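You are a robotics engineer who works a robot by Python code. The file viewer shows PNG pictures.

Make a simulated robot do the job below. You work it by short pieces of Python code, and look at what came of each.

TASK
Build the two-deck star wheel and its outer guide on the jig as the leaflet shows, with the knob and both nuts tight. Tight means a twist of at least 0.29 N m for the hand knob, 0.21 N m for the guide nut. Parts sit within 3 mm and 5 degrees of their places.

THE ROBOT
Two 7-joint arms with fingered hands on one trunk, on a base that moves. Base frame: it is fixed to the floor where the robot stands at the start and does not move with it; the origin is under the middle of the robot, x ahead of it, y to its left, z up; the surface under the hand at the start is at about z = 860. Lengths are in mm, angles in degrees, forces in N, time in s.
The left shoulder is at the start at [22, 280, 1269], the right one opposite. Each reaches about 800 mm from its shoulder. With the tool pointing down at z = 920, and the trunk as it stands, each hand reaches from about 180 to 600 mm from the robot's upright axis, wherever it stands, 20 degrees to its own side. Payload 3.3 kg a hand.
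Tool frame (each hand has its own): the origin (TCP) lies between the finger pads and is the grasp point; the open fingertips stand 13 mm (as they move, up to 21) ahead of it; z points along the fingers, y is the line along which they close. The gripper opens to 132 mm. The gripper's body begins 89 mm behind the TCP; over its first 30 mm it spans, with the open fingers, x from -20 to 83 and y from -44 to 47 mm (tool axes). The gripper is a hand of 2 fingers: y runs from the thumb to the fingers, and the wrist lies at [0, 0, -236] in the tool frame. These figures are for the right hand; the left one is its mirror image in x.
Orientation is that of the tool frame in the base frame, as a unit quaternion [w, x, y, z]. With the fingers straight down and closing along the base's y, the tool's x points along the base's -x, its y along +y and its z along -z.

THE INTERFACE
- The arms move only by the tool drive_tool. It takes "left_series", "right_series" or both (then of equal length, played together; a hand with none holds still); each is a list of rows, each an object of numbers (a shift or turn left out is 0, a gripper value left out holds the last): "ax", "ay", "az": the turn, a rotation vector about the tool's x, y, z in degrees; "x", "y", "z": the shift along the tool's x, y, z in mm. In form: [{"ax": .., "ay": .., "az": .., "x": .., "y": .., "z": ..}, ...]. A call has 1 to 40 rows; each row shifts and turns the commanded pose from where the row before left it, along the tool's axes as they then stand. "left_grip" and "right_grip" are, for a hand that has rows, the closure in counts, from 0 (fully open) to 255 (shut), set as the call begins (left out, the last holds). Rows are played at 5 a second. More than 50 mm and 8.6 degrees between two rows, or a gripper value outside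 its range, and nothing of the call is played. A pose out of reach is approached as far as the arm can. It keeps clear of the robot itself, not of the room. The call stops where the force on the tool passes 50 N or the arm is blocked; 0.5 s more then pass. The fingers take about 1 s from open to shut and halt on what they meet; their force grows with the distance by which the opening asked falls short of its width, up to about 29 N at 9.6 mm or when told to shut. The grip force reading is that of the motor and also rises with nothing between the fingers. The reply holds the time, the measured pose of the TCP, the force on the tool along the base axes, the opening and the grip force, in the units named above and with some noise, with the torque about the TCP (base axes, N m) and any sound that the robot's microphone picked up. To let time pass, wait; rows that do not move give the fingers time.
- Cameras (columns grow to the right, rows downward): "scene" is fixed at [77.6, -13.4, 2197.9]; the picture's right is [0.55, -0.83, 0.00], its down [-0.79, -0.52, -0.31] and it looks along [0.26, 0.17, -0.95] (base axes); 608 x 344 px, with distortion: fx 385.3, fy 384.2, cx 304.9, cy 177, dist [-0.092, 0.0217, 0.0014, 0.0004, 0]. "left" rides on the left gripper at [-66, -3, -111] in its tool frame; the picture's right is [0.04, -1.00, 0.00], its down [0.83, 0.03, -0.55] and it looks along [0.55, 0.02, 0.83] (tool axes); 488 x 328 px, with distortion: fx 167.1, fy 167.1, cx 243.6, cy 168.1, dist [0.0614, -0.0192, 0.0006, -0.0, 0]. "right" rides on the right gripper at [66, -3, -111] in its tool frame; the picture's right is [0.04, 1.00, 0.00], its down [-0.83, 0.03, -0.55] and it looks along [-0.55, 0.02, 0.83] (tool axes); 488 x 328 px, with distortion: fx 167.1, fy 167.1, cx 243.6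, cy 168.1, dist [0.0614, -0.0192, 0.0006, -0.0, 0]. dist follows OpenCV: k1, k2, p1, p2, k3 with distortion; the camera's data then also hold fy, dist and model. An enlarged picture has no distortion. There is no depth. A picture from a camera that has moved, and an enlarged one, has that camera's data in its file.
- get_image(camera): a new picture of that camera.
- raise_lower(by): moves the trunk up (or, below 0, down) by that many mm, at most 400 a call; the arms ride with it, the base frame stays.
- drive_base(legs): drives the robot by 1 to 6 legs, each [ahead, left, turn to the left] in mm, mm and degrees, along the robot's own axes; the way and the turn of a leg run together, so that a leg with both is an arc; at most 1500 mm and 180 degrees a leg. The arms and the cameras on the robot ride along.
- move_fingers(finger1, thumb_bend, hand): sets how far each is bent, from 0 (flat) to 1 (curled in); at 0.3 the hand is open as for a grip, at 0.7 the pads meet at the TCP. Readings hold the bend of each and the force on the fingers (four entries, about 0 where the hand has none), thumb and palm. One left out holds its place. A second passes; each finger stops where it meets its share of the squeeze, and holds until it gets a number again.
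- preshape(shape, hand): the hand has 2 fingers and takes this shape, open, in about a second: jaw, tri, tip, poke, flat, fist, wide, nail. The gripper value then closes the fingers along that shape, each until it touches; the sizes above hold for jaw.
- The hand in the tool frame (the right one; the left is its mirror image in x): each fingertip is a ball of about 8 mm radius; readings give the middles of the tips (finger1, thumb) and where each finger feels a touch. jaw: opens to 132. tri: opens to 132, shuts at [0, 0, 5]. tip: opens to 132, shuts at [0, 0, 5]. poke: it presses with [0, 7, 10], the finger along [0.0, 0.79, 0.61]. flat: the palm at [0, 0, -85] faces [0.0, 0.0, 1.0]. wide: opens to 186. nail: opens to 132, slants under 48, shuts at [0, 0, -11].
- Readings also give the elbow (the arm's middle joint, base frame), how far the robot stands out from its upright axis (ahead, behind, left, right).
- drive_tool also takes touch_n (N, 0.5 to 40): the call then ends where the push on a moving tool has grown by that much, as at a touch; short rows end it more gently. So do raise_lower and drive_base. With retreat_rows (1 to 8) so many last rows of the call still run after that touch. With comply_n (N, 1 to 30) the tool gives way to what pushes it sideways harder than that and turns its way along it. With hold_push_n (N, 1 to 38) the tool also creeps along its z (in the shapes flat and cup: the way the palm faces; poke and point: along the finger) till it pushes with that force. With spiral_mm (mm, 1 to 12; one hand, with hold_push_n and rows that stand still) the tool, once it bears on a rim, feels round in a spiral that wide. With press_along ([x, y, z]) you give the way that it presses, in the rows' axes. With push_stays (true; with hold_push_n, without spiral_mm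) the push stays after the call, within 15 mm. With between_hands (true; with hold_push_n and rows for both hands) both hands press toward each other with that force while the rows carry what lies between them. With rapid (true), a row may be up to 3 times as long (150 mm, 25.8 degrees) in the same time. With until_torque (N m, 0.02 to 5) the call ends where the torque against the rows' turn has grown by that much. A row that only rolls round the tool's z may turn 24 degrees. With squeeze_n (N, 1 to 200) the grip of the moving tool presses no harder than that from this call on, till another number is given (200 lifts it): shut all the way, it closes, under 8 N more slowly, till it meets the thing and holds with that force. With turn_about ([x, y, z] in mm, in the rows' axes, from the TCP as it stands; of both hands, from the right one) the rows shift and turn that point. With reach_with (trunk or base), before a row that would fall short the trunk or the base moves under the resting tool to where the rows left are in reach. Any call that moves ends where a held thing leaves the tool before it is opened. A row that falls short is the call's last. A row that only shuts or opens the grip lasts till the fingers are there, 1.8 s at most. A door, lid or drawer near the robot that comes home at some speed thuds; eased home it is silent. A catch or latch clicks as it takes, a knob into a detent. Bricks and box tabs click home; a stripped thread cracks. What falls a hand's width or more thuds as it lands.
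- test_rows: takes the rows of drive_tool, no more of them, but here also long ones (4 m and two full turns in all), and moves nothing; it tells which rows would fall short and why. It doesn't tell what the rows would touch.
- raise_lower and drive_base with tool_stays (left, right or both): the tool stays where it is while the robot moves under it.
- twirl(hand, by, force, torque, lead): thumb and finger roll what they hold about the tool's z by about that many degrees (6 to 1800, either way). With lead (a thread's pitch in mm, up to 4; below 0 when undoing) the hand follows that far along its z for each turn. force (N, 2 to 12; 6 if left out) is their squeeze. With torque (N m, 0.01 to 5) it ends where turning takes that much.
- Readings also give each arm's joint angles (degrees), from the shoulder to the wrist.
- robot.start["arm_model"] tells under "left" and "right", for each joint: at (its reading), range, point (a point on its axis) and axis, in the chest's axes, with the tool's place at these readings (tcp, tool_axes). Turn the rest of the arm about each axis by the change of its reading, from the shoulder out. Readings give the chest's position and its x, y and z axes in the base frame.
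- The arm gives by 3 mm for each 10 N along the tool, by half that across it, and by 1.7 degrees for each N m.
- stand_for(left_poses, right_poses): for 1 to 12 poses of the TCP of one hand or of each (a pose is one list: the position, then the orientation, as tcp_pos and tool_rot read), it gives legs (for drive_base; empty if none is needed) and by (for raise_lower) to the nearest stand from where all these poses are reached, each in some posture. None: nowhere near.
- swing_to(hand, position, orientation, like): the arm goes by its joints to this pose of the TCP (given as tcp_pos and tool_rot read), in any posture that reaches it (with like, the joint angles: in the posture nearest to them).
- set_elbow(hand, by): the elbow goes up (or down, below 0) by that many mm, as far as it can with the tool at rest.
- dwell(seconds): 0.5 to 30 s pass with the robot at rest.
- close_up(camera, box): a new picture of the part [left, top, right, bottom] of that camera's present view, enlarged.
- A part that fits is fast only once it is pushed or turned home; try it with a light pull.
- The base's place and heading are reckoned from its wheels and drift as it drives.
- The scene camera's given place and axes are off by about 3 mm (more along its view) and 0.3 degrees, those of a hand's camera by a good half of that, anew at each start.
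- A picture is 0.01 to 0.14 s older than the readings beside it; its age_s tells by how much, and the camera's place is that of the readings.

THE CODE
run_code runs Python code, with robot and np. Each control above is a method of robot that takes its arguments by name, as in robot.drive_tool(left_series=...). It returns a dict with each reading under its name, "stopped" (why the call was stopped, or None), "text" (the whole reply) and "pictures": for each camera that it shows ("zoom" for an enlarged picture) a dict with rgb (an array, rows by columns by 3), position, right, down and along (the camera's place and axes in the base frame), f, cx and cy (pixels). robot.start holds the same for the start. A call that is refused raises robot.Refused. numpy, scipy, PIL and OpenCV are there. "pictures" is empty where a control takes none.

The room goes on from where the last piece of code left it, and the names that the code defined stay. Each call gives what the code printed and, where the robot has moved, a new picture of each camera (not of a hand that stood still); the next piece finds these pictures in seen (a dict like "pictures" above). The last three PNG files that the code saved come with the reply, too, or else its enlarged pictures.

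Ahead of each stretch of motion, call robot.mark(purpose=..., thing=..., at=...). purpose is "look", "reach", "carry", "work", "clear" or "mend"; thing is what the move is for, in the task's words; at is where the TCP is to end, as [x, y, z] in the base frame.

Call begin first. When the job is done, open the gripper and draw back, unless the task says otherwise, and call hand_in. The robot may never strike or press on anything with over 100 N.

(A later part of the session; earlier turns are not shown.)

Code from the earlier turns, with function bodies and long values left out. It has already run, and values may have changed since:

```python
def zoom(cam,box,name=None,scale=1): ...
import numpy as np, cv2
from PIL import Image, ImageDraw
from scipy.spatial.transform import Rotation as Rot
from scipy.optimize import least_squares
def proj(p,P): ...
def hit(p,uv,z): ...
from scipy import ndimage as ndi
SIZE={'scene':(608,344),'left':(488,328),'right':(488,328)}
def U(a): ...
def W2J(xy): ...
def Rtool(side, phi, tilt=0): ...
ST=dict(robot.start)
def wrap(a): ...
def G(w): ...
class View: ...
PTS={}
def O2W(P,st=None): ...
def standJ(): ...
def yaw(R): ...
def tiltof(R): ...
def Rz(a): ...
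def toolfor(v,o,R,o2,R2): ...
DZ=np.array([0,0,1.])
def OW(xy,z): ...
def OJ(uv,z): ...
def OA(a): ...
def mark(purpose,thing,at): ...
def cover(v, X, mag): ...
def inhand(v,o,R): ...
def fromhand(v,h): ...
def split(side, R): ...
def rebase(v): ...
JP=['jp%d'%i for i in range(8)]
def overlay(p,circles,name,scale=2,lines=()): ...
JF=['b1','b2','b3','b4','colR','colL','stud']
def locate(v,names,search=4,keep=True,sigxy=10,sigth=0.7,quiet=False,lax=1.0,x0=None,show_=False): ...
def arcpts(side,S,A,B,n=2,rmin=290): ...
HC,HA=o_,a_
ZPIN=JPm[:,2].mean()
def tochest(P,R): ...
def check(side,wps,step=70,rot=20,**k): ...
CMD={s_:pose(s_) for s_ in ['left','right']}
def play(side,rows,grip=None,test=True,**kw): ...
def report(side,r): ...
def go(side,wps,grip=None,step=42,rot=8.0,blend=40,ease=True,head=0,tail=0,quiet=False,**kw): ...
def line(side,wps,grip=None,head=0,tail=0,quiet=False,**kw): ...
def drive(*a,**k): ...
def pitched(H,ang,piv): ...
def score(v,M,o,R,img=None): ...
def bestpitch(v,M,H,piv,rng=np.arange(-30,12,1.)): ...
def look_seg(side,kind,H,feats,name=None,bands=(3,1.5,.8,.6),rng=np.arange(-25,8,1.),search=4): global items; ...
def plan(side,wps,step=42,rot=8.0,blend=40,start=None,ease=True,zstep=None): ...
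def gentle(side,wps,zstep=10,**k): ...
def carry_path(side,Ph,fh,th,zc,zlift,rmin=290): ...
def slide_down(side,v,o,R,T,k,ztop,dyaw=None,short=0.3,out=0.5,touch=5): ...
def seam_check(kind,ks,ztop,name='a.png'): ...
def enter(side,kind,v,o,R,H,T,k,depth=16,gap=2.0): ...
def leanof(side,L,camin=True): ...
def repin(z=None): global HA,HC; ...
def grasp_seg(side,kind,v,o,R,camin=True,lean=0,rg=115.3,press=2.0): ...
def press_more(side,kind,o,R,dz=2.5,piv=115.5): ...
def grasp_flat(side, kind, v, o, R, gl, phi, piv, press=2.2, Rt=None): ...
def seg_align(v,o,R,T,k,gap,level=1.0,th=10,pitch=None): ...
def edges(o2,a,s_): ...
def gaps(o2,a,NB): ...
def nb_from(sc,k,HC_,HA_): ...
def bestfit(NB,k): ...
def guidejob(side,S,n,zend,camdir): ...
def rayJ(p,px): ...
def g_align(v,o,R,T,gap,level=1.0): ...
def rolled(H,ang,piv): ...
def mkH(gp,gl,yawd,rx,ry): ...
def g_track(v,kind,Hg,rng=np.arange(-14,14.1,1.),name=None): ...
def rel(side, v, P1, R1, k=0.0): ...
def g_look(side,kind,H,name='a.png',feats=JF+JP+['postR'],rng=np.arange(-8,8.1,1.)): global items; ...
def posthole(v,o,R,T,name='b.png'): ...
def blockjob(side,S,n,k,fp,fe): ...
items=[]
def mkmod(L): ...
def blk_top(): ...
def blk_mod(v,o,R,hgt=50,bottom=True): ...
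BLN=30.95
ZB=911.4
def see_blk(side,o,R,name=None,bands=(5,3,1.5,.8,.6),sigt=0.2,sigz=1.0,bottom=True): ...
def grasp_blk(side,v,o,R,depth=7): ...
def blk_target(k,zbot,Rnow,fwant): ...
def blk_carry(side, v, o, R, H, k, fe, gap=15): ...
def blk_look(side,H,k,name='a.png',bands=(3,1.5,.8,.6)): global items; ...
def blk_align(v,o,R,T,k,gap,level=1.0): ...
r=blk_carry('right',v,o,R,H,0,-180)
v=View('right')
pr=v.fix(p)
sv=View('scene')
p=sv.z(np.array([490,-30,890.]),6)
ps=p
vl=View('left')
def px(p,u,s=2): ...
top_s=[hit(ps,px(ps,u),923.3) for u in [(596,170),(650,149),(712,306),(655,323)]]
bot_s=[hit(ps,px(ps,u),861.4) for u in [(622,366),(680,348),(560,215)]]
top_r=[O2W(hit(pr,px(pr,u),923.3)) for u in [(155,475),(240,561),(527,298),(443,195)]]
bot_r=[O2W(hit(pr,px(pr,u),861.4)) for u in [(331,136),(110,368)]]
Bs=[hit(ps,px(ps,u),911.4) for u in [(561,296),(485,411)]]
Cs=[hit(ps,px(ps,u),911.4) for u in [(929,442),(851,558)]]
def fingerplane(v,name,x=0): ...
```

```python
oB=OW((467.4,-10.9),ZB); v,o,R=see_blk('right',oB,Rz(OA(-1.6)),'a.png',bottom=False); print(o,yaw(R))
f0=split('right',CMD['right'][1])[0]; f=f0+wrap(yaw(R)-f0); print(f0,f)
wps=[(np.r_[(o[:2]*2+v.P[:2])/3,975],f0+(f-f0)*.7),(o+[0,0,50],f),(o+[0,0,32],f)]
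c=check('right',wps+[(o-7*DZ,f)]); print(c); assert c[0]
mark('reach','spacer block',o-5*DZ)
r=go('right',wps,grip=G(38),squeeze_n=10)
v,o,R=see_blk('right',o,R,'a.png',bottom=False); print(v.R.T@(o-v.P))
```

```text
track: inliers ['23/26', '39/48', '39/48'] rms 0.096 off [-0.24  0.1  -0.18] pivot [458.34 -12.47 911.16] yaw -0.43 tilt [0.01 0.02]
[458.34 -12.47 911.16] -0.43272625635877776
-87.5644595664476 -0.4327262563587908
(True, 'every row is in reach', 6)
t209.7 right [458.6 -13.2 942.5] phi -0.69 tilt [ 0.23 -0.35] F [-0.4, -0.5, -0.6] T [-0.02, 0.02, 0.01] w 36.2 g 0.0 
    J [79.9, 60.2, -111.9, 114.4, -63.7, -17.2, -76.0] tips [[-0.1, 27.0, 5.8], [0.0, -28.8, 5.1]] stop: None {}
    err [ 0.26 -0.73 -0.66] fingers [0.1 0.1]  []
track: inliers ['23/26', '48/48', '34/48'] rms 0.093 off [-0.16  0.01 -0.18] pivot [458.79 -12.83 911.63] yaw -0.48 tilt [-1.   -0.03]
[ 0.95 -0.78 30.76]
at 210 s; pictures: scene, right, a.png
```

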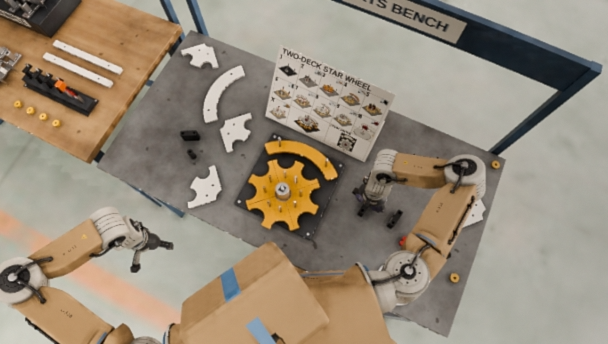

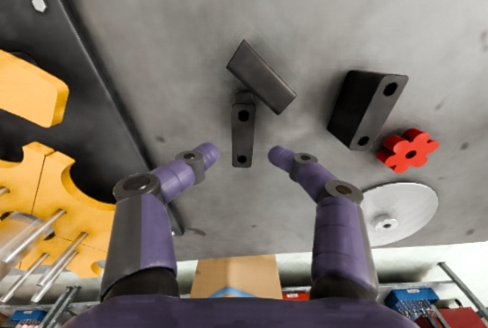

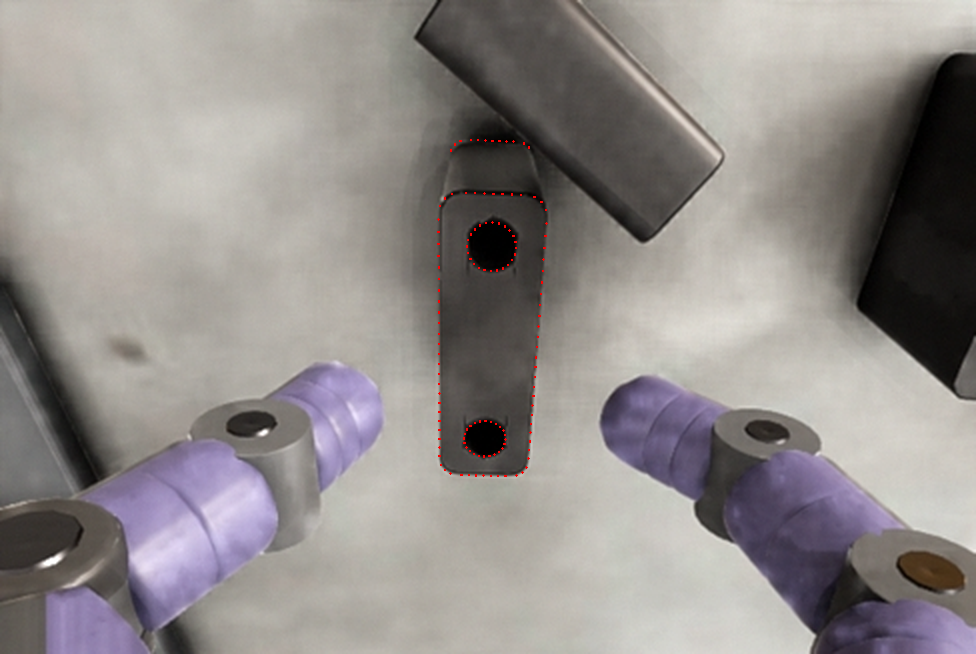

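```python
def grasp_blk(side,v,o,R,depth=6,sq=10,yoff=-0.7):
    f=split(side,v.R)[0]; f+=((yaw(R)-f+90)%180)-90; Rt=Rtool(side,f)
    Pn,Rn=rel(side,v,o-depth*DZ-Rt@[0,yoff,0],Rt,0.6)
    r=line(side,[(Pn+18*DZ,Rn,1),(Pn+5*DZ,Rn,1),(Pn,Rn,1)],quiet=True)
    v,o,R=see_blk(side,o,R,bands=(3,1.5,.8,.6),bottom=False); d=v.R.T@(o-v.P); print('block in tool',d)
    r=play(side,[dict(x=float(d[0]*.7),y=float((d[1]-yoff)*.8))]+[dict(x=0.)]*5,grip=255,squeeze_n=sq); report(side,r); print(r.get(side+'_touch'))
    v,o,R=see_blk(side,o,R,'a.png',sigt=1); H=inhand(v,o,R); print('in hand',H[0],np.degrees(np.arcsin(H[1][:2,2]))); return v,o,R,H
v,o,R,H=grasp_blk('right',v,o,R)
if min(np.array(ST['right_finger forces'])[[0,4]])>5:
    mark('carry','spacer block',OW(HC+58.26*U(HA),972))
    Pc,Rc=CMD['right']; r=line('right',[(Pc+8*DZ,Rc,1)],tail=2)
    v=View('right'); v,o,R=see_blk('right',*fromhand(v,H),'b.png',sigt=2); H=inhand(v,o,R); print('in hand',H[0],np.degrees(np.arcsin(H[1][:2,2])),r.get('right_touch'))
```

```text
track: inliers ['24/26', '48/48', '36/48'] rms 0.073 off [-0.3  -0.13 -0.13] pivot [458.96 -13.58 913.21] yaw -0.55 tilt [-1.5  -0.03]
block in tool [ 0.15 -0.74 -6.6 ]
t212.7 right [460.1 -14.6 906.8] phi -0.11 tilt [-0.11  0.  ] F [-0.3, 0.4, 0.5] T [0.0, 0.02, 0.01] w 14.9 g 9.7 
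    J [74.0, 57.9, -114.1, 107.5, -55.6, -18.8, -82.1] tips [[-0.8, 15.9, 4.6], [0.6, -14.9, 3.5]] stop: None {}
    err [ 1.19 -0.53  0.42] fingers [9.4 9.2] [0.22, 0.09, -0.16] []
[[0.7, 10.0, 5.3], [0.3, -9.5, 5.5]]
track: inliers ['24/26', '44/48', '37/48'] rms 0.081 off [-0.29 -0.19 -0.1 ] pivot [460.39 -15.17 913.8 ] yaw -0.30 tilt [-2.08 -2.72]
track: inliers ['24/26', '46/48', '37/48', '9/12'] rms 0.090 off [-0.21 -0.04 -0.1  -0.07] pivot [459.52 -15.21 912.09] yaw -0.37 tilt [-0.67 -2.28]
in hand [ 0.31  0.99 -5.65] [-0.77  2.26]
t213.7 right [458.3 -12.9 914.7] phi -0.11 tilt [-0.11  0.  ] F [0.4, 0.6, -1.1] T [0.0, 0.02, -0.03] w 14.9 g 10.2 
    J [75.0, 58.3, -113.7, 108.7, -56.9, -18.6, -81.2] tips [[-0.8, 15.9, 4.6], [0.6, -14.9, 3.5]] stop: None {}
    err [-0.83  1.28  0.27] fingers [9.4 9.3] [0.03, 0.08, -1.19] []
track: inliers ['24/26', '46/48', '35/48'] rms 0.075 off [-0.24 -0.16 -0.08] pivot [458.89 -13.86 921.05] yaw -0.34 tilt [-1.7 -2.2]
track: inliers ['24/26', '46/48', '37/48', '10/12'] rms 0.080 off [-0.26 -0.14 -0.11 -1.04] pivot [458.81 -13.88 920.86] yaw -0.36 tilt [-1.52 -2.52]
in hand [ 0.82  0.97 -6.65] [-1.59  2.54] [[-0.1, 9.8, 4.6], [-0.1, -10.4, 4.3]]
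at 214 s; pictures: scene, right, a.png, b.png
```

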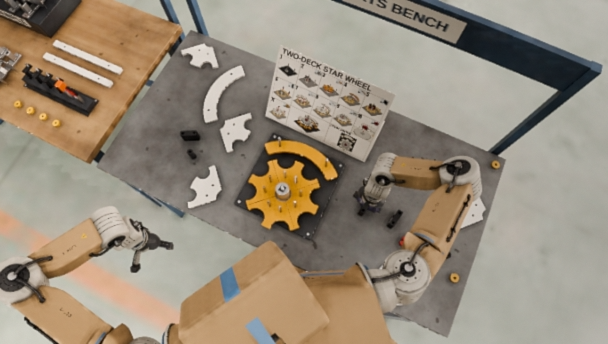

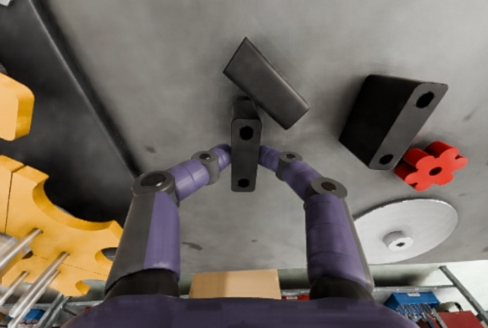

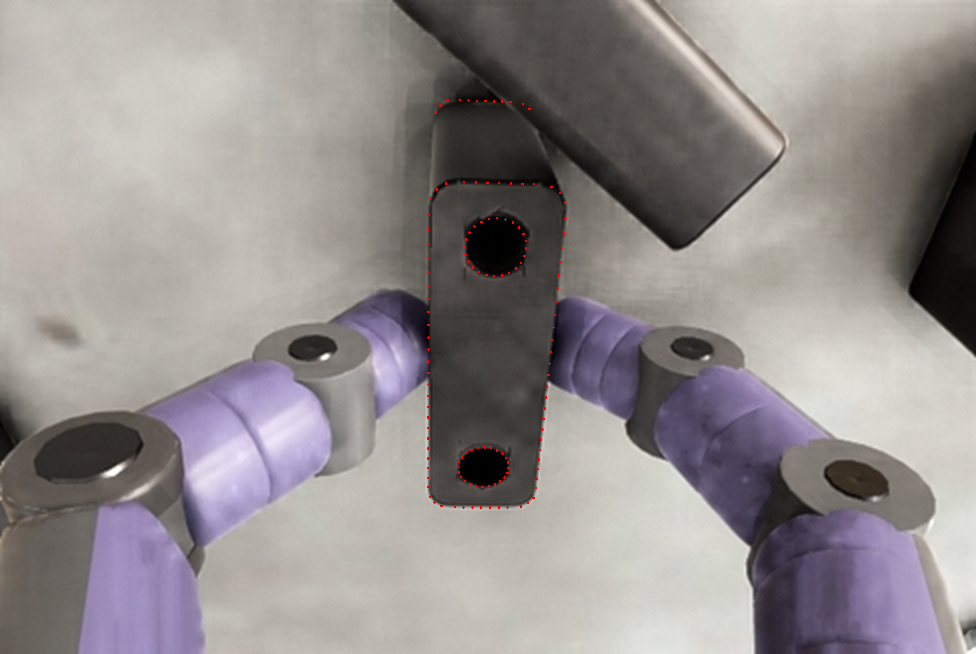

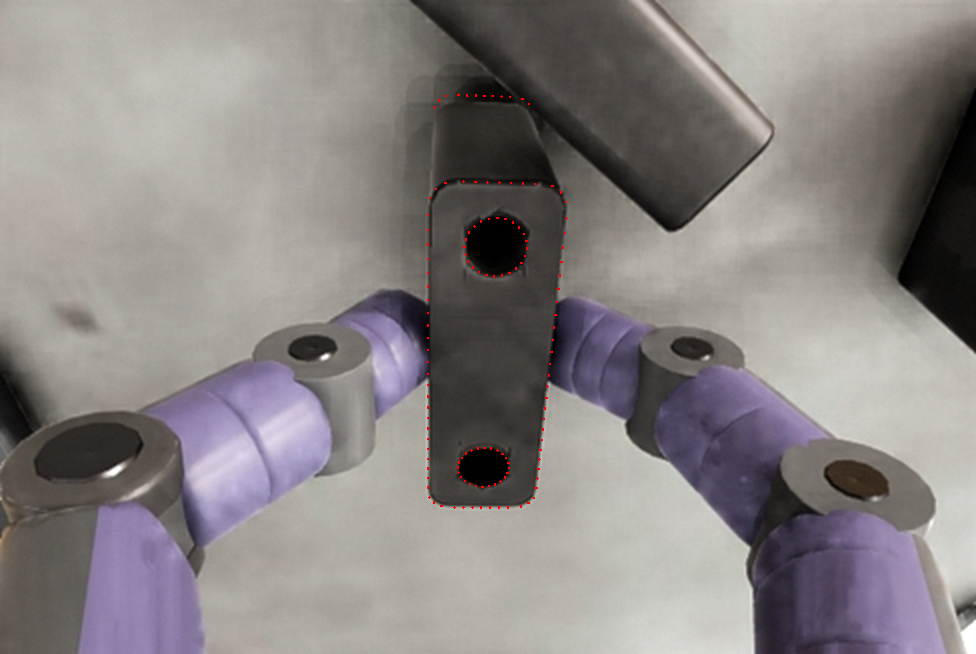

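```python
def edges(pics,own,Xw,Nw,band,minw=8):
    s_=np.arange(-band-.3,band+.3001,0.04 if band<1.5 else 0.1); E=np.full((len(Xw),3),np.nan); Wt=np.zeros(len(Xw))
    for k,p in enumerate(pics):
        ii=np.where(own==k)[0]
        if not len(ii): continue
        PP=Xw[ii,None]+Nw[ii,None]*s_[None,:,None]; uv=proj(p,PP); ds=s_[1]-s_[0]
        Gr=np.sqrt(sum(ndi.gaussian_filter1d(ndi.map_coordinates(g_,[uv[...,1],uv[...,0]],order=1,mode='nearest'),0.12/ds,axis=1,order=1,mode='nearest')**2 for g_ in p['g']))/ds
        j=(Gr*np.exp(-.25*(s_/band)**2)).argmax(1); w=Gr[np.arange(len(ii)),j]; ok=(j>2)&(j<len(s_)-3)&(w>minw)
        E[ii[ok]]=PP[np.arange(len(ii)),j][ok]; Wt[ii[ok]]=np.minimum(w[ok]/40,1)
    return E,Wt
def track2(v,Mf,o,R,pivot=(0,0,0),mag=3,bands=(4,2,1,.6,.6),sigt=(3,3),sigz=2,sigyaw=20,name=None,quiet=False,gw=None):
    # rigid fit, no free offsets; Mf(v,o,R) gives the model
    o=np.array(o,float); R=np.array(R); pivot=np.array(pivot,float); R00=R.copy(); p00=o+R@pivot; C=v.p['position']; pics=None
    X,N,Gp=Mf(v,o,R); pics,own=cover(v,o+X@R.T,mag)
    for band in bands:
        X,N,Gp=Mf(v,o,R); Xw=o+X@R.T; own=-np.ones(len(X),int)
        for k,p in list(enumerate(pics))[::-1]:
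            q=proj(p,Xw); hh,ww=p['rgb'].shape[:2]; own[(q[:,0]>8)&(q[:,0]<ww-8)&(q[:,1]>8)&(q[:,1]<hh-8)]=k
        E,Wt=edges(pics,own,Xw,N@R.T,band); ok=~np.isnan(E[:,0]); D=E[ok]-C; D/=np.linalg.norm(D,axis=1,keepdims=True); pv=o+R@pivot
        W=Wt[ok]*(1 if gw is None else np.array(gw)[Gp[ok]]); sc=0.1*max(1,band*1.5)
        def mk(x): Rn=Rot.from_rotvec(np.radians(x[3:6])).as_matrix()@R; return pv+x[:3]-Rn@pivot,Rn
        def rs(x):
            on,Rn=mk(x); n3=Rn[:,2]; Xn=on+X[ok]@Rn.T; t=((Xn-C)@n3)/(D@n3); return ((C+D*t[:,None]-Xn)*(N[ok]@Rn.T)).sum(1)
        def f(x):
            on,Rn=mk(x); e=rs(x)/sc; e=np.sign(e)*1.5*np.sqrt(np.log1p((e/1.5)**2)); w=np.degrees(Rot.from_matrix(R00.T@Rn).as_rotvec())
            return np.r_[e*np.sqrt(W)*.6,w[:2]/sigt,w[2]/sigyaw,((on+Rn@pivot)-p00)@R00[:,2]/sigz]
        so=least_squares(f,np.zeros(6),diff_step=None,x_scale=1.0); e=rs(so.x); o,R=mk(so.x)
    inl=np.abs(e)<0.3; g=Gp[ok]
    if not quiet: print('track2',['%d/%d:%+.2f'%((inl&(g==k)).sum(),(Gp==k).sum(),np.median(e[g==k]) if (g==k).any() else 9) for k in range(Gp.max()+1)],'pivot',o+R@pivot,'yaw %.2f'%yaw(R),'tilt',tiltof(R))
    if name:
        Xw=o+X@R.T; c=Xw.mean(0); d=np.ptp(proj(v.p,Xw),axis=0); W_,H_=SIZE[v.cam]; p=dict(v.z(c,float(np.clip(min(W_/d[0],H_/d[1])*.7,1,6)))); p['rgb']=np.clip(p['rgb']*1.3,0,255).astype(np.uint8)
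        good=np.zeros(len(X),bool); good[np.where(ok)[0][inl]]=True; overlay(p,[(x,0,(0,255,0) if gd else (255,0,0)) for x,gd in zip(Xw,good)],name)
    return o,R
BO=[0.,0.,0.,0.,0.,0.]
def blk2(v,o,R):
    C=R.T@(v.p['position']-o); L=[]
    for X,N,g in blk_top():
        if g==2: L.append((X+N*BO[2],N,2)); continue
        facing=(C-X)@N>0
        if facing: L.append((X+N*BO[3],N,3))
        else: L.append((X-[0,0,.4]+N*BO[g],N,g))
        if (C-X)@N>8: L.append((X-[0,0,49.6]+N*BO[4],N,4))
    # upright silhouettes of the rounded corners
    for sx in(-1,1):
        for sy in(-1,1):
            c=np.array([sx*(BLN-4),sy*6,0]); d=(C-c)[:2]; a=np.degrees(np.arctan2(d[1],d[0])); b=np.degrees(np.arccos(min(1,4/np.linalg.norm(d))))
            for t in(a-b,a+b):
                n=np.r_[U(t),0]
                if n[0]*sx>=0 and n[1]*sy>=0: L+=[(c+4*n+n*BO[5]-[0,0,z],n,5) for z in np.linspace(6,47,12)]
    return mkmod(L)
v=View('right'); Rb=v.R@H[1]; ob=v.P+v.R@H[0]
Rb0=Rz(yaw(Rb))@Rot.from_euler('x',2.3,degrees=True).as_matrix(); print(tiltof(Rb0),tiltof(Rb))
o,R=track2(v,blk2,ob-0.8*DZ,Rb0,pivot=(0,0,-11),sigt=(3,0.02),bands=(2,1,.6,.6),name='a.png',gw=[1,1,.3,.1,2,1]); print(inhand(v,o,R)[0])
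o,R=track2(v,blk2,ob-0.8*DZ,Rb0,pivot=(0,0,-11),sigt=(3,3),bands=(2,1,.6,.6),name='b.png',gw=[1,1,.3,.1,2,1]); print(inhand(v,o,R)[0])
```

```text
[-0.01 -2.3 ] [-1.52 -2.52]
track2 ['14/14:+0.00', '46/48:-0.06', '33/48:-0.10', '3/12:-0.62', '10/12:+0.02', '22/24:-0.02'] pivot [458.69 -13.42 909.  ] yaw -0.33 tilt [-0.02 -2.68]
[ 0.7   1.03 -5.78]
track2 ['14/14:+0.02', '47/48:-0.02', '41/48:-0.10', '11/12:-0.07', '10/12:-0.02', '22/24:+0.01'] pivot [458.31 -13.43 908.81] yaw -0.34 tilt [-0.74 -2.67]
[ 0.18  1.04 -5.58]
at 214 s; pictures: a.png, b.png
```

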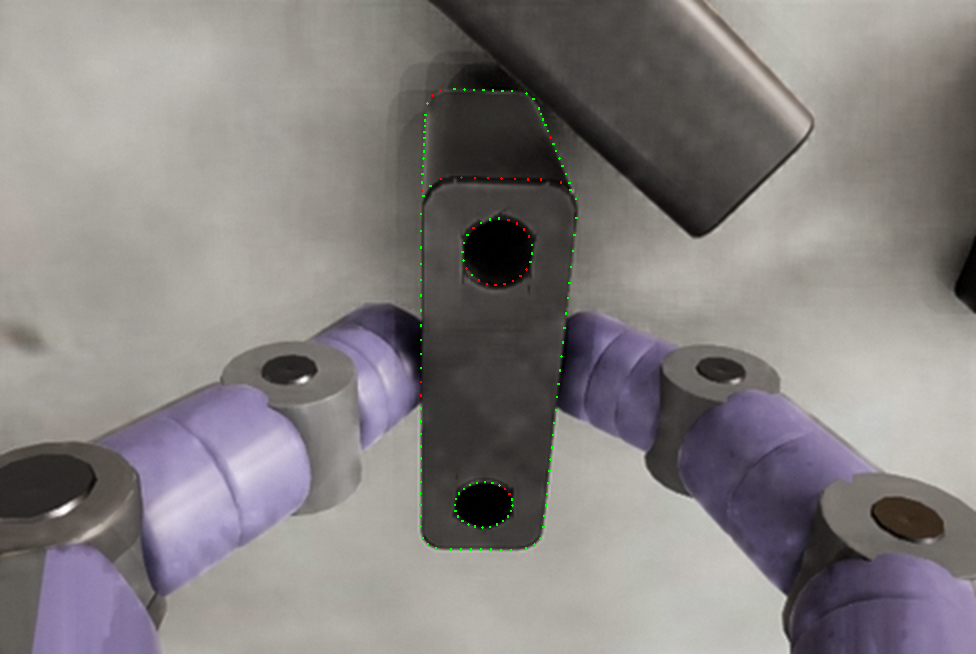

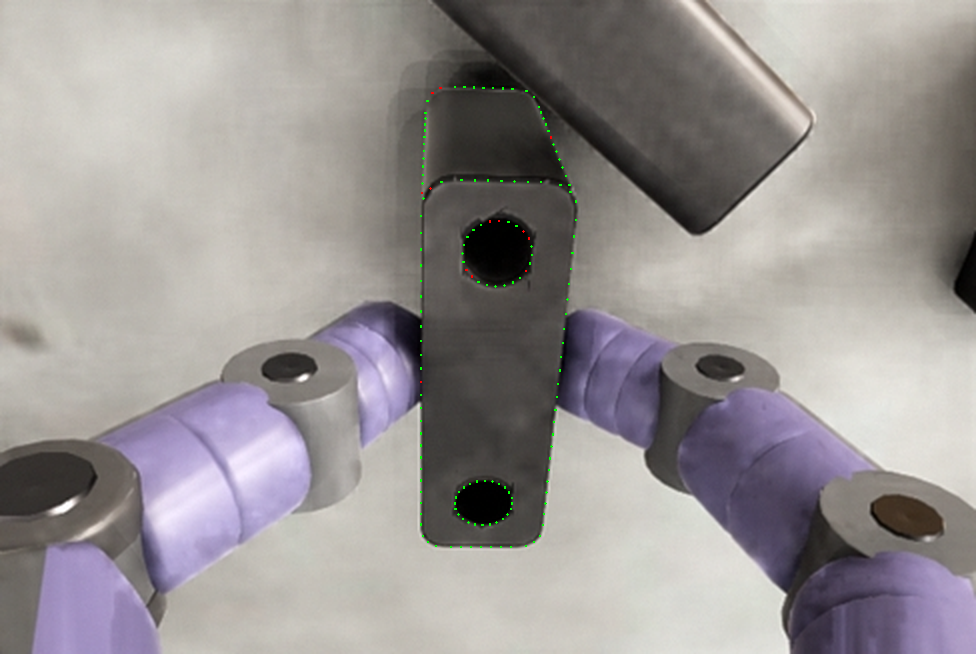

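```python
BO[3]=-0.4; GW=[1,1,.3,.1,2,1]
def see_blk(side,o,R,name=None,bands=(4,2,1,.6,.6),sigt=0.2,sigz=1.0,bottom=True,v=None):
    v=v or View(side); o,R=track2(v,blk2,o,R,pivot=(0,0,-11),sigt=(sigt,sigt),sigz=sigz,bands=bands,name=name,gw=GW); return v,o,R
def blk_carry(side,v,o,R,H,k,turn,gap=15,zlift=1000):
    # turn: about how far the hand turns on the way
    P,Rt=CMD[side]; f0,t0=split(side,Rt); want=OA(HA+90*k+90); y2=yaw(R)+turn; y2+=((want-y2+90)%180)-90
    Ph,Rh=toolfor(v,o,R,OW(HC+58.26*U(HA+90*k),ZPIN+gap+50),Rz(y2)); fh,th=split(side,Rh); fh=f0+turn+wrap(fh-f0-turn)
    A=W2J(O2W(P)); B=W2J(O2W(Ph)); zc=1040
    wps=[(np.r_[P[:2],zlift],f0,t0)]
    for q_,s_ in arcpts(side,standJ(),A,B,rmin=265): wps.append((OJ(q_,zc+3 if s_>.5 else 1034),f0+(fh-f0)*min(1,s_*1.2),th*s_))
    wps+=[(np.r_[Ph[:2],max(Ph[2]+2,zc)],fh,th),(Ph,fh,th)]
    c=check(side,wps+[(Ph-(gap+48)*DZ,fh,th)]); print(c,'turn',fh-f0,th); assert c[0]
    return gentle(side,wps,zstep=20,step=36,blend=30)
def blk_look(side,H,k,name='a.png',bands=(3,1.5,.8,.6)):
    global items
    items=[]; v=View(side); o,R=fromhand(v,H); v,o,R=see_blk(side,o,R,None,bands=bands,sigt=2,sigz=.5,v=v); H=inhand(v,o,R); print('in hand',H[0],np.degrees(np.arcsin(H[1][:2,2])))
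    T,dy=locate(v,JF+JP+['postR'],search=4)
    p=v.z(o-35*DZ,2.0); X,N,Gp=blk2(v,o,R); overlay(p,[(x,0,(255,0,0)) for x in o+X@R.T]+[(T(PTS[n]),2.5,(0,255,0)) for n in JP]+[(o+R@[s*21.2,0,-50],4.6,(0,255,255)) for s in(-1,1)],name)
    return v,o,R,H,T
v,o,R=see_blk('right',o,R,sigt=1,v=v); H=inhand(v,o,R)
r=blk_carry('right',v,o,R,H,0,-80)
assert r['stopped'] is None
v,o,R,H,T=blk_look('right',H,0); P1,R1,d=blk_align(v,o,R,T,0,3)
```

```text
track2 ['14/14:+0.02', '46/48:-0.02', '38/48:-0.10', '10/12:+0.08', '12/12:+0.01', '22/24:-0.02'] pivot [458.44 -13.42 908.86] yaw -0.33 tilt [-0.49 -2.68]
(True, 'every row is in reach', 7) turn -81.66187878411341 [-2.7  -0.57]
t218.1 right [ 391.6  254.2 1030.2] phi -81.75 tilt [-2.88  0.52] F [0.2, 0.3, -1.1] T [0.02, 0.01, -0.03] w 14.9 g 10.2 
    J [93.4, 10.0, -111.4, 68.6, -69.9, 12.7, 13.9] tips [[-0.8, 15.9, 4.6], [0.6, -14.9, 3.5]] stop: None {}
    err [1.04 0.72 0.9 ] fingers [9.1 9.1]  []
track2 ['14/14:-0.06', '46/48:-0.01', '30/48:-0.19', '7/12:+0.01', '12/12:+0.01', '24/24:-0.09'] pivot [ 390.05  253.8  1021.5 ] yaw -81.79 tilt [ 0.67 -1.53]
in hand [ 0.41  0.92 -2.57] [0.68 2.33]
located stud:0.03 jp2:0.14 jp4:0.13 jp5:0.07 jp7:0.13 shift [ 1.71  1.67  0.69 -0.02  0.06 -0.59]
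holes - pins [[-1.62, 0.26, 11.24], [-2.19, 0.16, 12.44]] turn -0.78 tilt [ 0.67 -1.53]
at 218 s; pictures: scene, right, a.png
```

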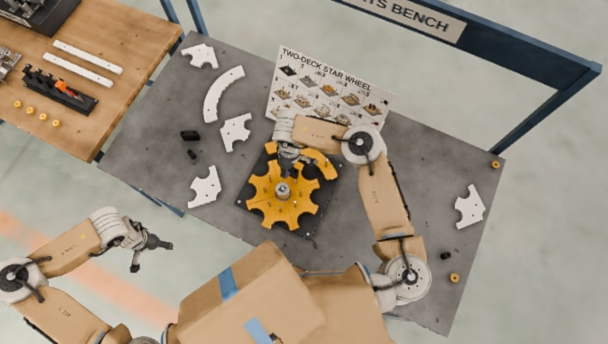

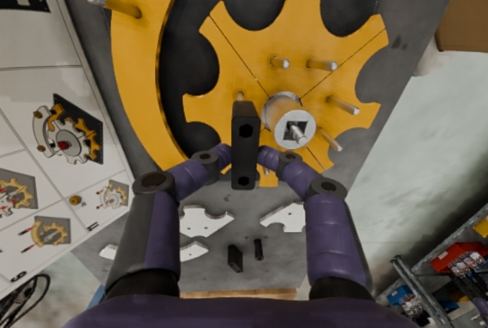

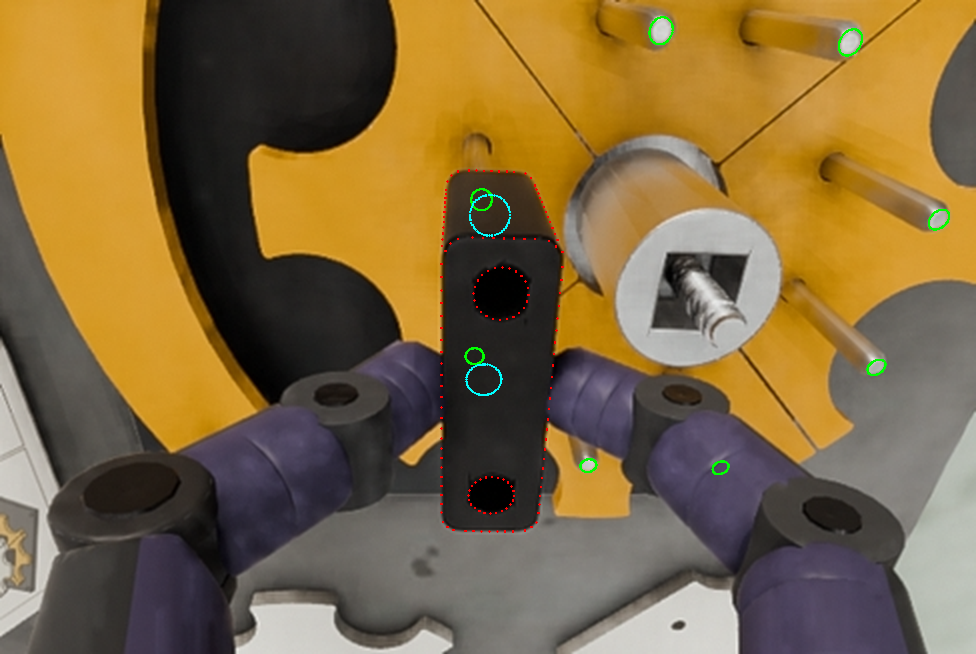

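```python
Pn,Rn=rel('right',v,P1,R1,0.5)
r=line('right',[(Pn+3*DZ,Rn,1),(Pn,Rn,1)],grip=255,squeeze_n=17,tail=1)
v,o,R,H,T=blk_look('right',H,0); P1,R1,d=blk_align(v,o,R,T,0,2)
```

```text
t218.8 right [ 394.6  256.  1022.9] phi -82.60 tilt [-2.19 -1.28] F [0.0, -0.1, -1.1] T [0.01, 0.03, -0.01] w 14.4 g 17.3 
    J [92.6, 6.9, -113.1, 63.4, -70.8, 14.6, 12.8] tips [[-0.8, 15.9, 4.6], [0.6, -14.9, 3.5]] stop: None {}
    err [2.39 0.96 1.91] fingers [15.7 15.6]  []
track2 ['14/14:+0.01', '43/48:-0.01', '34/48:-0.21', '8/12:+0.21', '12/12:+0.01', '24/24:-0.06'] pivot [ 393.5   255.48 1014.28] yaw -82.54 tilt [0.75 0.52]
in hand [ 0.15  0.66 -2.42] [0.6  1.52]
located stud:0.04 jp2:0.11 jp4:0.06 jp5:0.13 jp7:0.13 shift [ 2.75  2.08  0.3  -0.02  0.02 -0.49]
holes - pins [[0.39, 0.07, 5.15], [0.44, 0.06, 4.86]] turn 0.07 tilt [0.75 0.52]
at 219 s; pictures: scene, right, a.png
```

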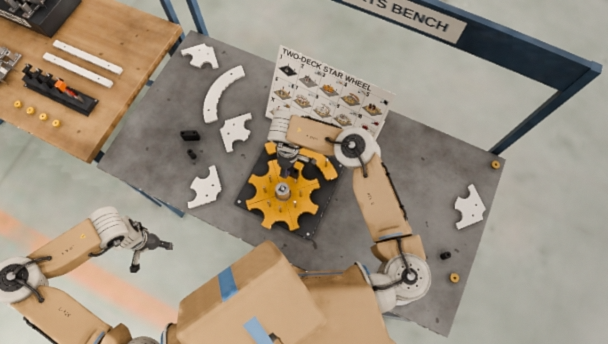

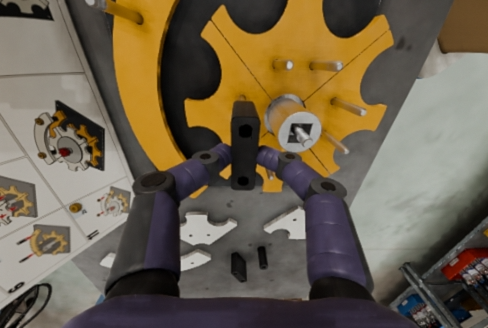

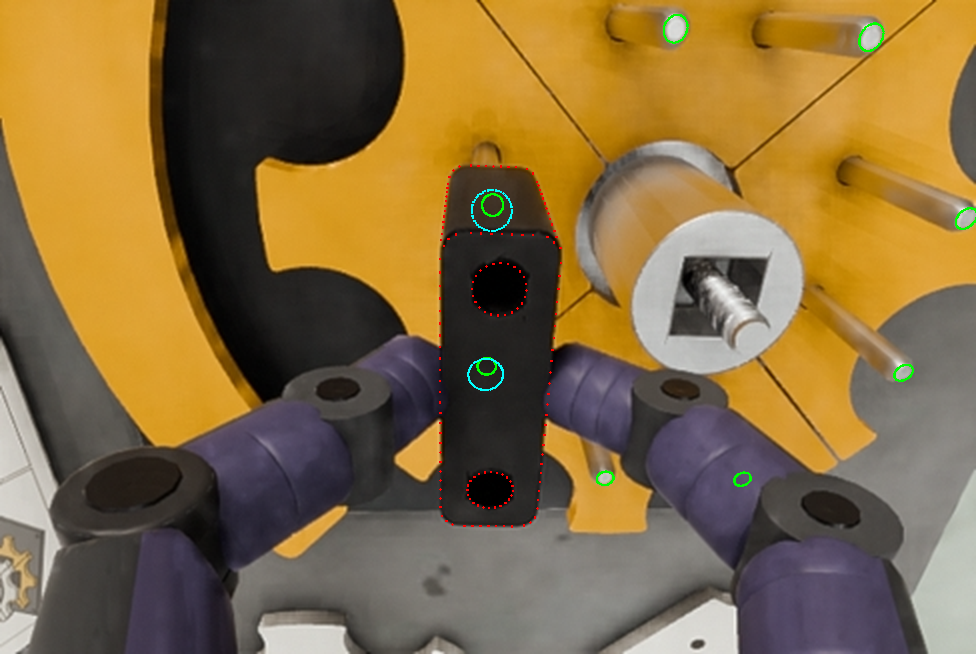

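```python
def blk_insert(side,v,o,R,H,T,k,zend=975,touch=4):
    P1,R1,d=blk_align(v,o,R,T,k,2); Pn,Rn=rel(side,v,P1,R1,0.3); h=P1[2]-(zend+T(PTS['jp0'])[2]-ZPIN); print('down',h)
    r=line(side,[(Pn,Rn,1),(Pn-10*DZ,Rn,3),(Pn-h*DZ,Rn,int((h-10)/5)+1)],touch_n=touch)
    v,o,R,H,T=blk_look(side,H,k); blk_align(v,o,R,T,k,0); return r,v,o,R,H,T
r,v,o,R,H,T=blk_insert('right',v,o,R,H,T,0)
```

```text
holes - pins [[0.39, 0.07, 5.15], [0.44, 0.06, 4.86]] turn 0.07 tilt [0.75 0.52]
down 44.53888523207786
t221.4 right [393.9 253.9 974.3] phi -82.77 tilt [-1.41 -0.74] F [0.5, 0.5, -0.9] T [0.0, 0.01, -0.06] w 14.4 g 16.5 
    J [86.7, 5.6, -115.1, 60.1, -66.1, 10.6, 11.9] tips [[-0.8, 15.9, 4.6], [0.6, -14.9, 3.5]] stop: None {}
    err [ 1.1  -1.24 -0.69] fingers [15.4 16.3]  []
track2 ['14/14:+0.01', '45/48:+0.02', '36/48:-0.11', '0/12:+0.56', '12/12:+0.02', '22/24:-0.09'] pivot [392.62 254.86 965.63] yaw -83.05 tilt [-0.12 -0.81]
in hand [-0.26  0.64 -2.2 ] [1.35 1.67]
located stud:0.08 jp4:0.09 jp5:0.12 jp6:0.09 shift [ 3.23  1.93  0.8   0.05  0.07 -1.29]
holes - pins [[-0.27, 0.45, -44.41], [-0.43, 0.42, -43.87]] turn -0.22 tilt [-0.12 -0.81]
at 221 s; pictures: scene, right, a.png
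```

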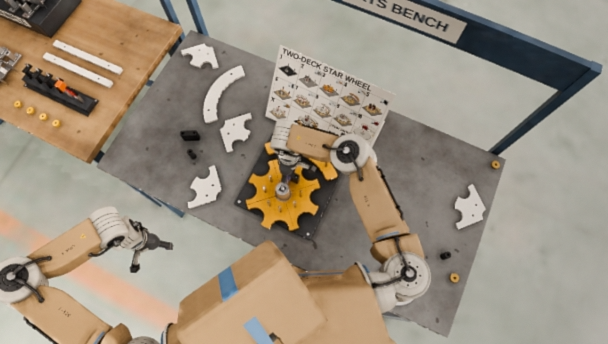

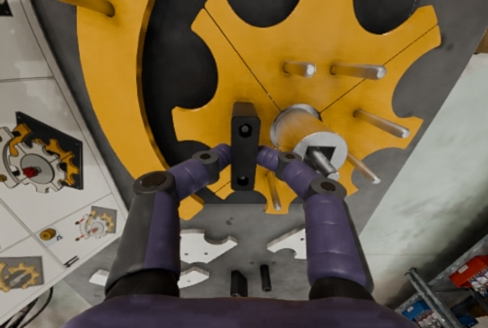

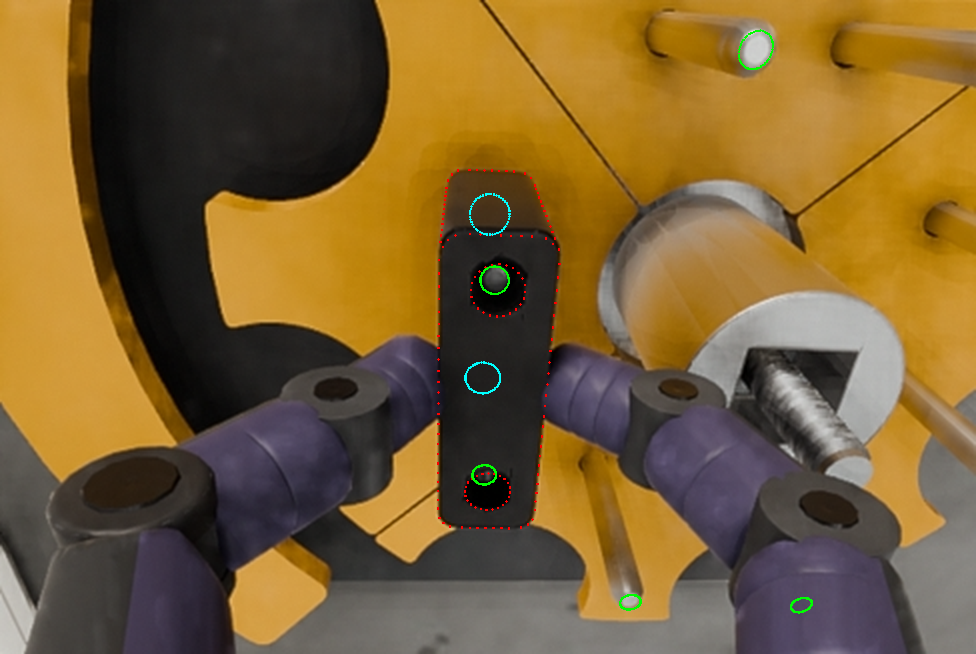

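```python
rebase(v) if False else None
def release_to(side,wps,w,head=3,zup=1012,**k):
    Pc,Rc=CMD[side]; f0,t0=split(side,Rc)
    full=[(np.r_[Pc[:2],zup],f0,t0*0)]+wps
    c=check(side,full); print(c); assert c[0]
    return go(side,full,grip=G(w),head=head,blend=30,**k)
Pc,Rc=CMD['right']; mark('clear','spacer block',np.r_[Pc[:2],1012])
r=line('right',[(Pc+8*DZ,Rc,1),(Pc+26*DZ,Rc,1)],grip=G(26),head=3)
v=View('right'); items=[]; T,dy=locate(v,JF+JP+['postR'],search=4)
v,o,R=see_blk('right',T(np.r_[HC+58.26*U(HA),961.2]),Rz(HA+dy+90),'a.png',sigt=.5,sigz=5,v=v); print('off',o-T(np.r_[HC+58.26*U(HA),961.2]))
oC=OW((488.9,-121.6),ZB); RC=Rz(OA(-2.7)); f0=split('right',CMD['right'][1])[0]; f=f0+wrap(yaw(RC)-f0)
mark('reach','spacer block',oC-6*DZ)
wps=[(np.r_[Pc[:2],1022],f0),(OJ((75,-190),1020),f0+(f-f0)*.55),(oC+[0,0,62],f),(oC+[0,0,32],f)]
c=check('right',wps+[(oC-7*DZ,f)]); print(c); assert c[0]
r=go('right',wps,grip=G(38))
v,o,R=see_blk('right',oC,RC,'b.png',bands=(6,4,2,1,.6)); print(v.R.T@(o-v.P))
```

```text
t223.5 right [ 393.4  254.8 1000. ] phi -82.77 tilt [-1.41 -0.74] F [0.4, -0.7, -0.3] T [0.0, 0.02, -0.01] w 23.5 g 0.0 
    J [89.8, 7.2, -113.2, 63.7, -68.9, 11.1, 13.2] tips [[-0.2, 20.6, 5.5], [0.2, -21.1, 5.4]] stop: None {}
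    err [ 0.29  0.14 -0.56] fingers [0.1 0. ]  []
located stud:0.11 jp0:0.05 jp1:0.12 jp7:0.03 jp4:0.09 jp5:0.10 jp6:0.29 shift [ 2.63  1.92  0.35  0.01  0.06 -1.43]
track2 ['14/14:-0.01', '48/48:+0.02', '22/48:+0.06', '1/12:+0.70', '12/12:+0.01', '16/24:-0.10'] pivot [392.08 255.1  950.33] yaw 96.63 tilt [-0.08  0.49]
off [-0.35  0.22 -0.23]
(True, 'every row is in reach', 7)
t226.8 right [ 484.7 -125.1  941.1] phi -1.83 tilt [0.   0.11] F [0.0, 0.3, -0.5] T [0.0, 0.01, 0.02] w 35.6 g 0.0 
    J [85.9, 82.0, -126.3, 117.0, -52.8, -17.8, -96.9] tips [[0.2, 27.0, 6.3], [0.7, -26.0, 5.0]] stop: None {}
    err [ 2.6 -1.8 -2.3] fingers [0. 0.]  []
track2 ['13/13:-0.03', '48/48:+0.04', '33/48:-0.15', '8/13:-0.21', '11/11:-0.02', '12/24:-0.29'] pivot [ 481.14 -122.62  900.03] yaw -2.34 tilt [ 0.02 -0.08]
[-2.78 -3.03 29.57]
at 227 s; pictures: scene, right, a.png, b.png
```

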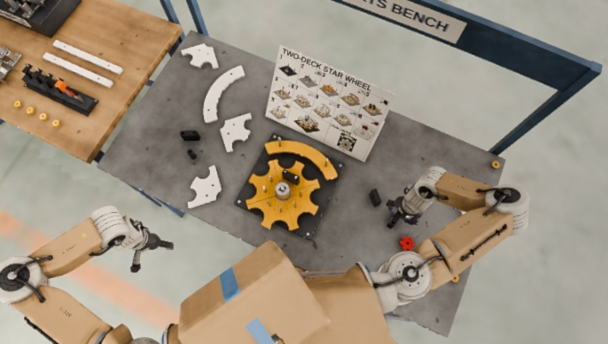

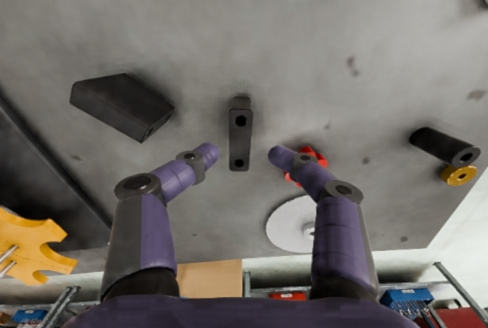

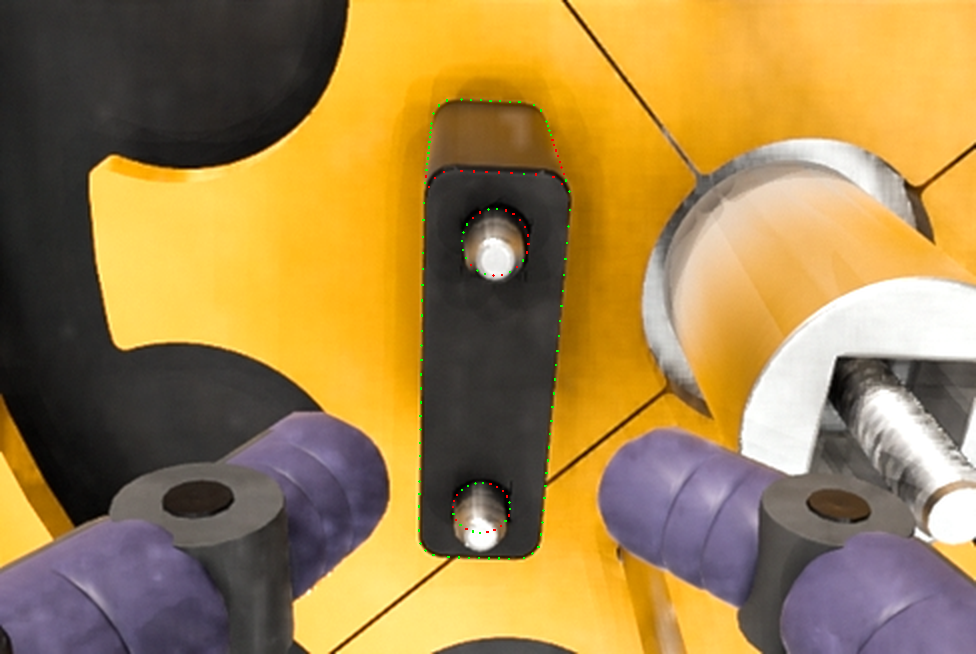

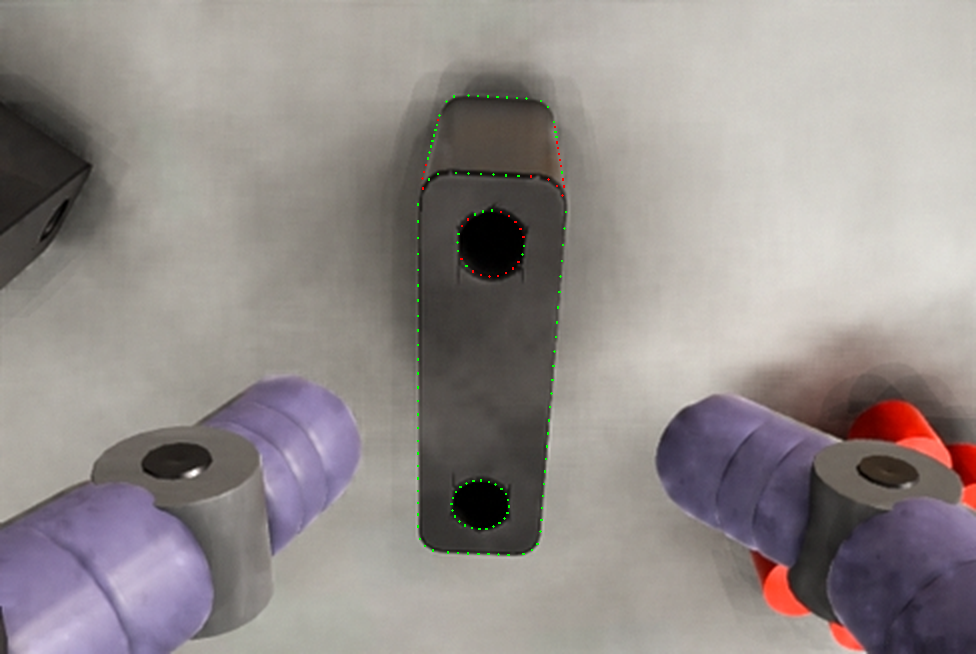

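```python
repin()
v,o,R,H=grasp_blk('right',v,o,R,depth=7,sq=17,yoff=0.3)
assert min(np.array(ST['right_finger forces'])[[0,4]])>8
mark('carry','spacer block',OW(HC+58.26*U(HA+270),975))
r=blk_carry('right',v,o,R,H,3,10)
assert r['stopped'] is None
v,o,R,H,T=blk_look('right',H,3); P1,R1,d=blk_align(v,o,R,T,3,3)
```

```text
pins [0, 1, 2, 3, 4, 5, 6, 7] [ 0.28 -0.3 ] turn -0.68 [0.3  0.12 0.26 0.19 0.18 0.16 0.16 0.1 ]
track2 ['14/14:-0.02', '45/48:-0.02', '31/48:-0.08', '10/12:-0.16', '12/12:-0.00', '21/24:+0.04'] pivot [ 480.68 -123.16  900.22] yaw -2.43 tilt [-0.1  -0.02]
block in tool [ 1.64  2.89 -6.73]
t229.9 right [ 481.8 -122.5  904.8] phi -2.29 tilt [-0.11  0.  ] F [0.2, 0.8, 0.8] T [0.0, 0.02, 0.01] w 15.4 g 17.4 
    J [74.3, 77.1, -122.5, 111.2, -44.9, -19.0, -98.4] tips [[-0.2, 15.0, 5.2], [-0.5, -15.2, 3.9]] stop: None {}
    err [1.14 0.29 0.35] fingers [15.1 15.1] [0.12, 0.08, 0.15] []
[[0.3, 11.3, 4.2], [-0.6, -9.1, 3.7]]
track2 ['14/14:-0.00', '48/48:-0.02', '34/48:-0.10', '11/12:+0.03', '12/12:+0.02', '18/24:+0.04'] pivot [ 480.16 -123.69  901.49] yaw -2.34 tilt [-0.63 -1.25]
in hand [-0.99  1.4  -8.03] [-0.68  1.23]
(True, 'every row is in reach', 8) turn 9.661438841338168 [-1.23 -0.68]
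t234.5 right [ 339.4  190.9 1028.7] phi 7.22 tilt [-0.49 -1.29] F [0.6, 0.8, -0.2] T [0.02, -0.01, 0.01] w 14.9 g 17.4 
    J [96.7, 14.7, -113.2, 97.6, -68.4, 4.7, -53.1] tips [[-0.2, 15.0, 5.2], [-0.5, -15.2, 3.9]] stop: None {}
    err [-1.23  2.81  1.79] fingers [15.2 15.2]  []
track2 ['13/13:+0.02', '47/48:+0.02', '40/48:-0.14', '11/13:+0.13', '12/12:+0.02', '24/24:-0.07'] pivot [ 338.13  188.73 1024.85] yaw 7.26 tilt [-0.18 -0.07]
in hand [-1.11  1.37 -7.76] [-0.79  1.26]
located b1:0.05 stud:0.13 jp0:0.02 jp1:0.15 jp2:0.23 jp3:0.35 shift [ 1.86  2.91  0.5   0.08  0.01 -0.65]
holes - pins [[-3.42, -1.17, 15.3], [-3.48, -0.75, 15.44]] turn -0.58 tilt [-0.18 -0.07]
at 235 s; pictures: scene, right, a.png
```

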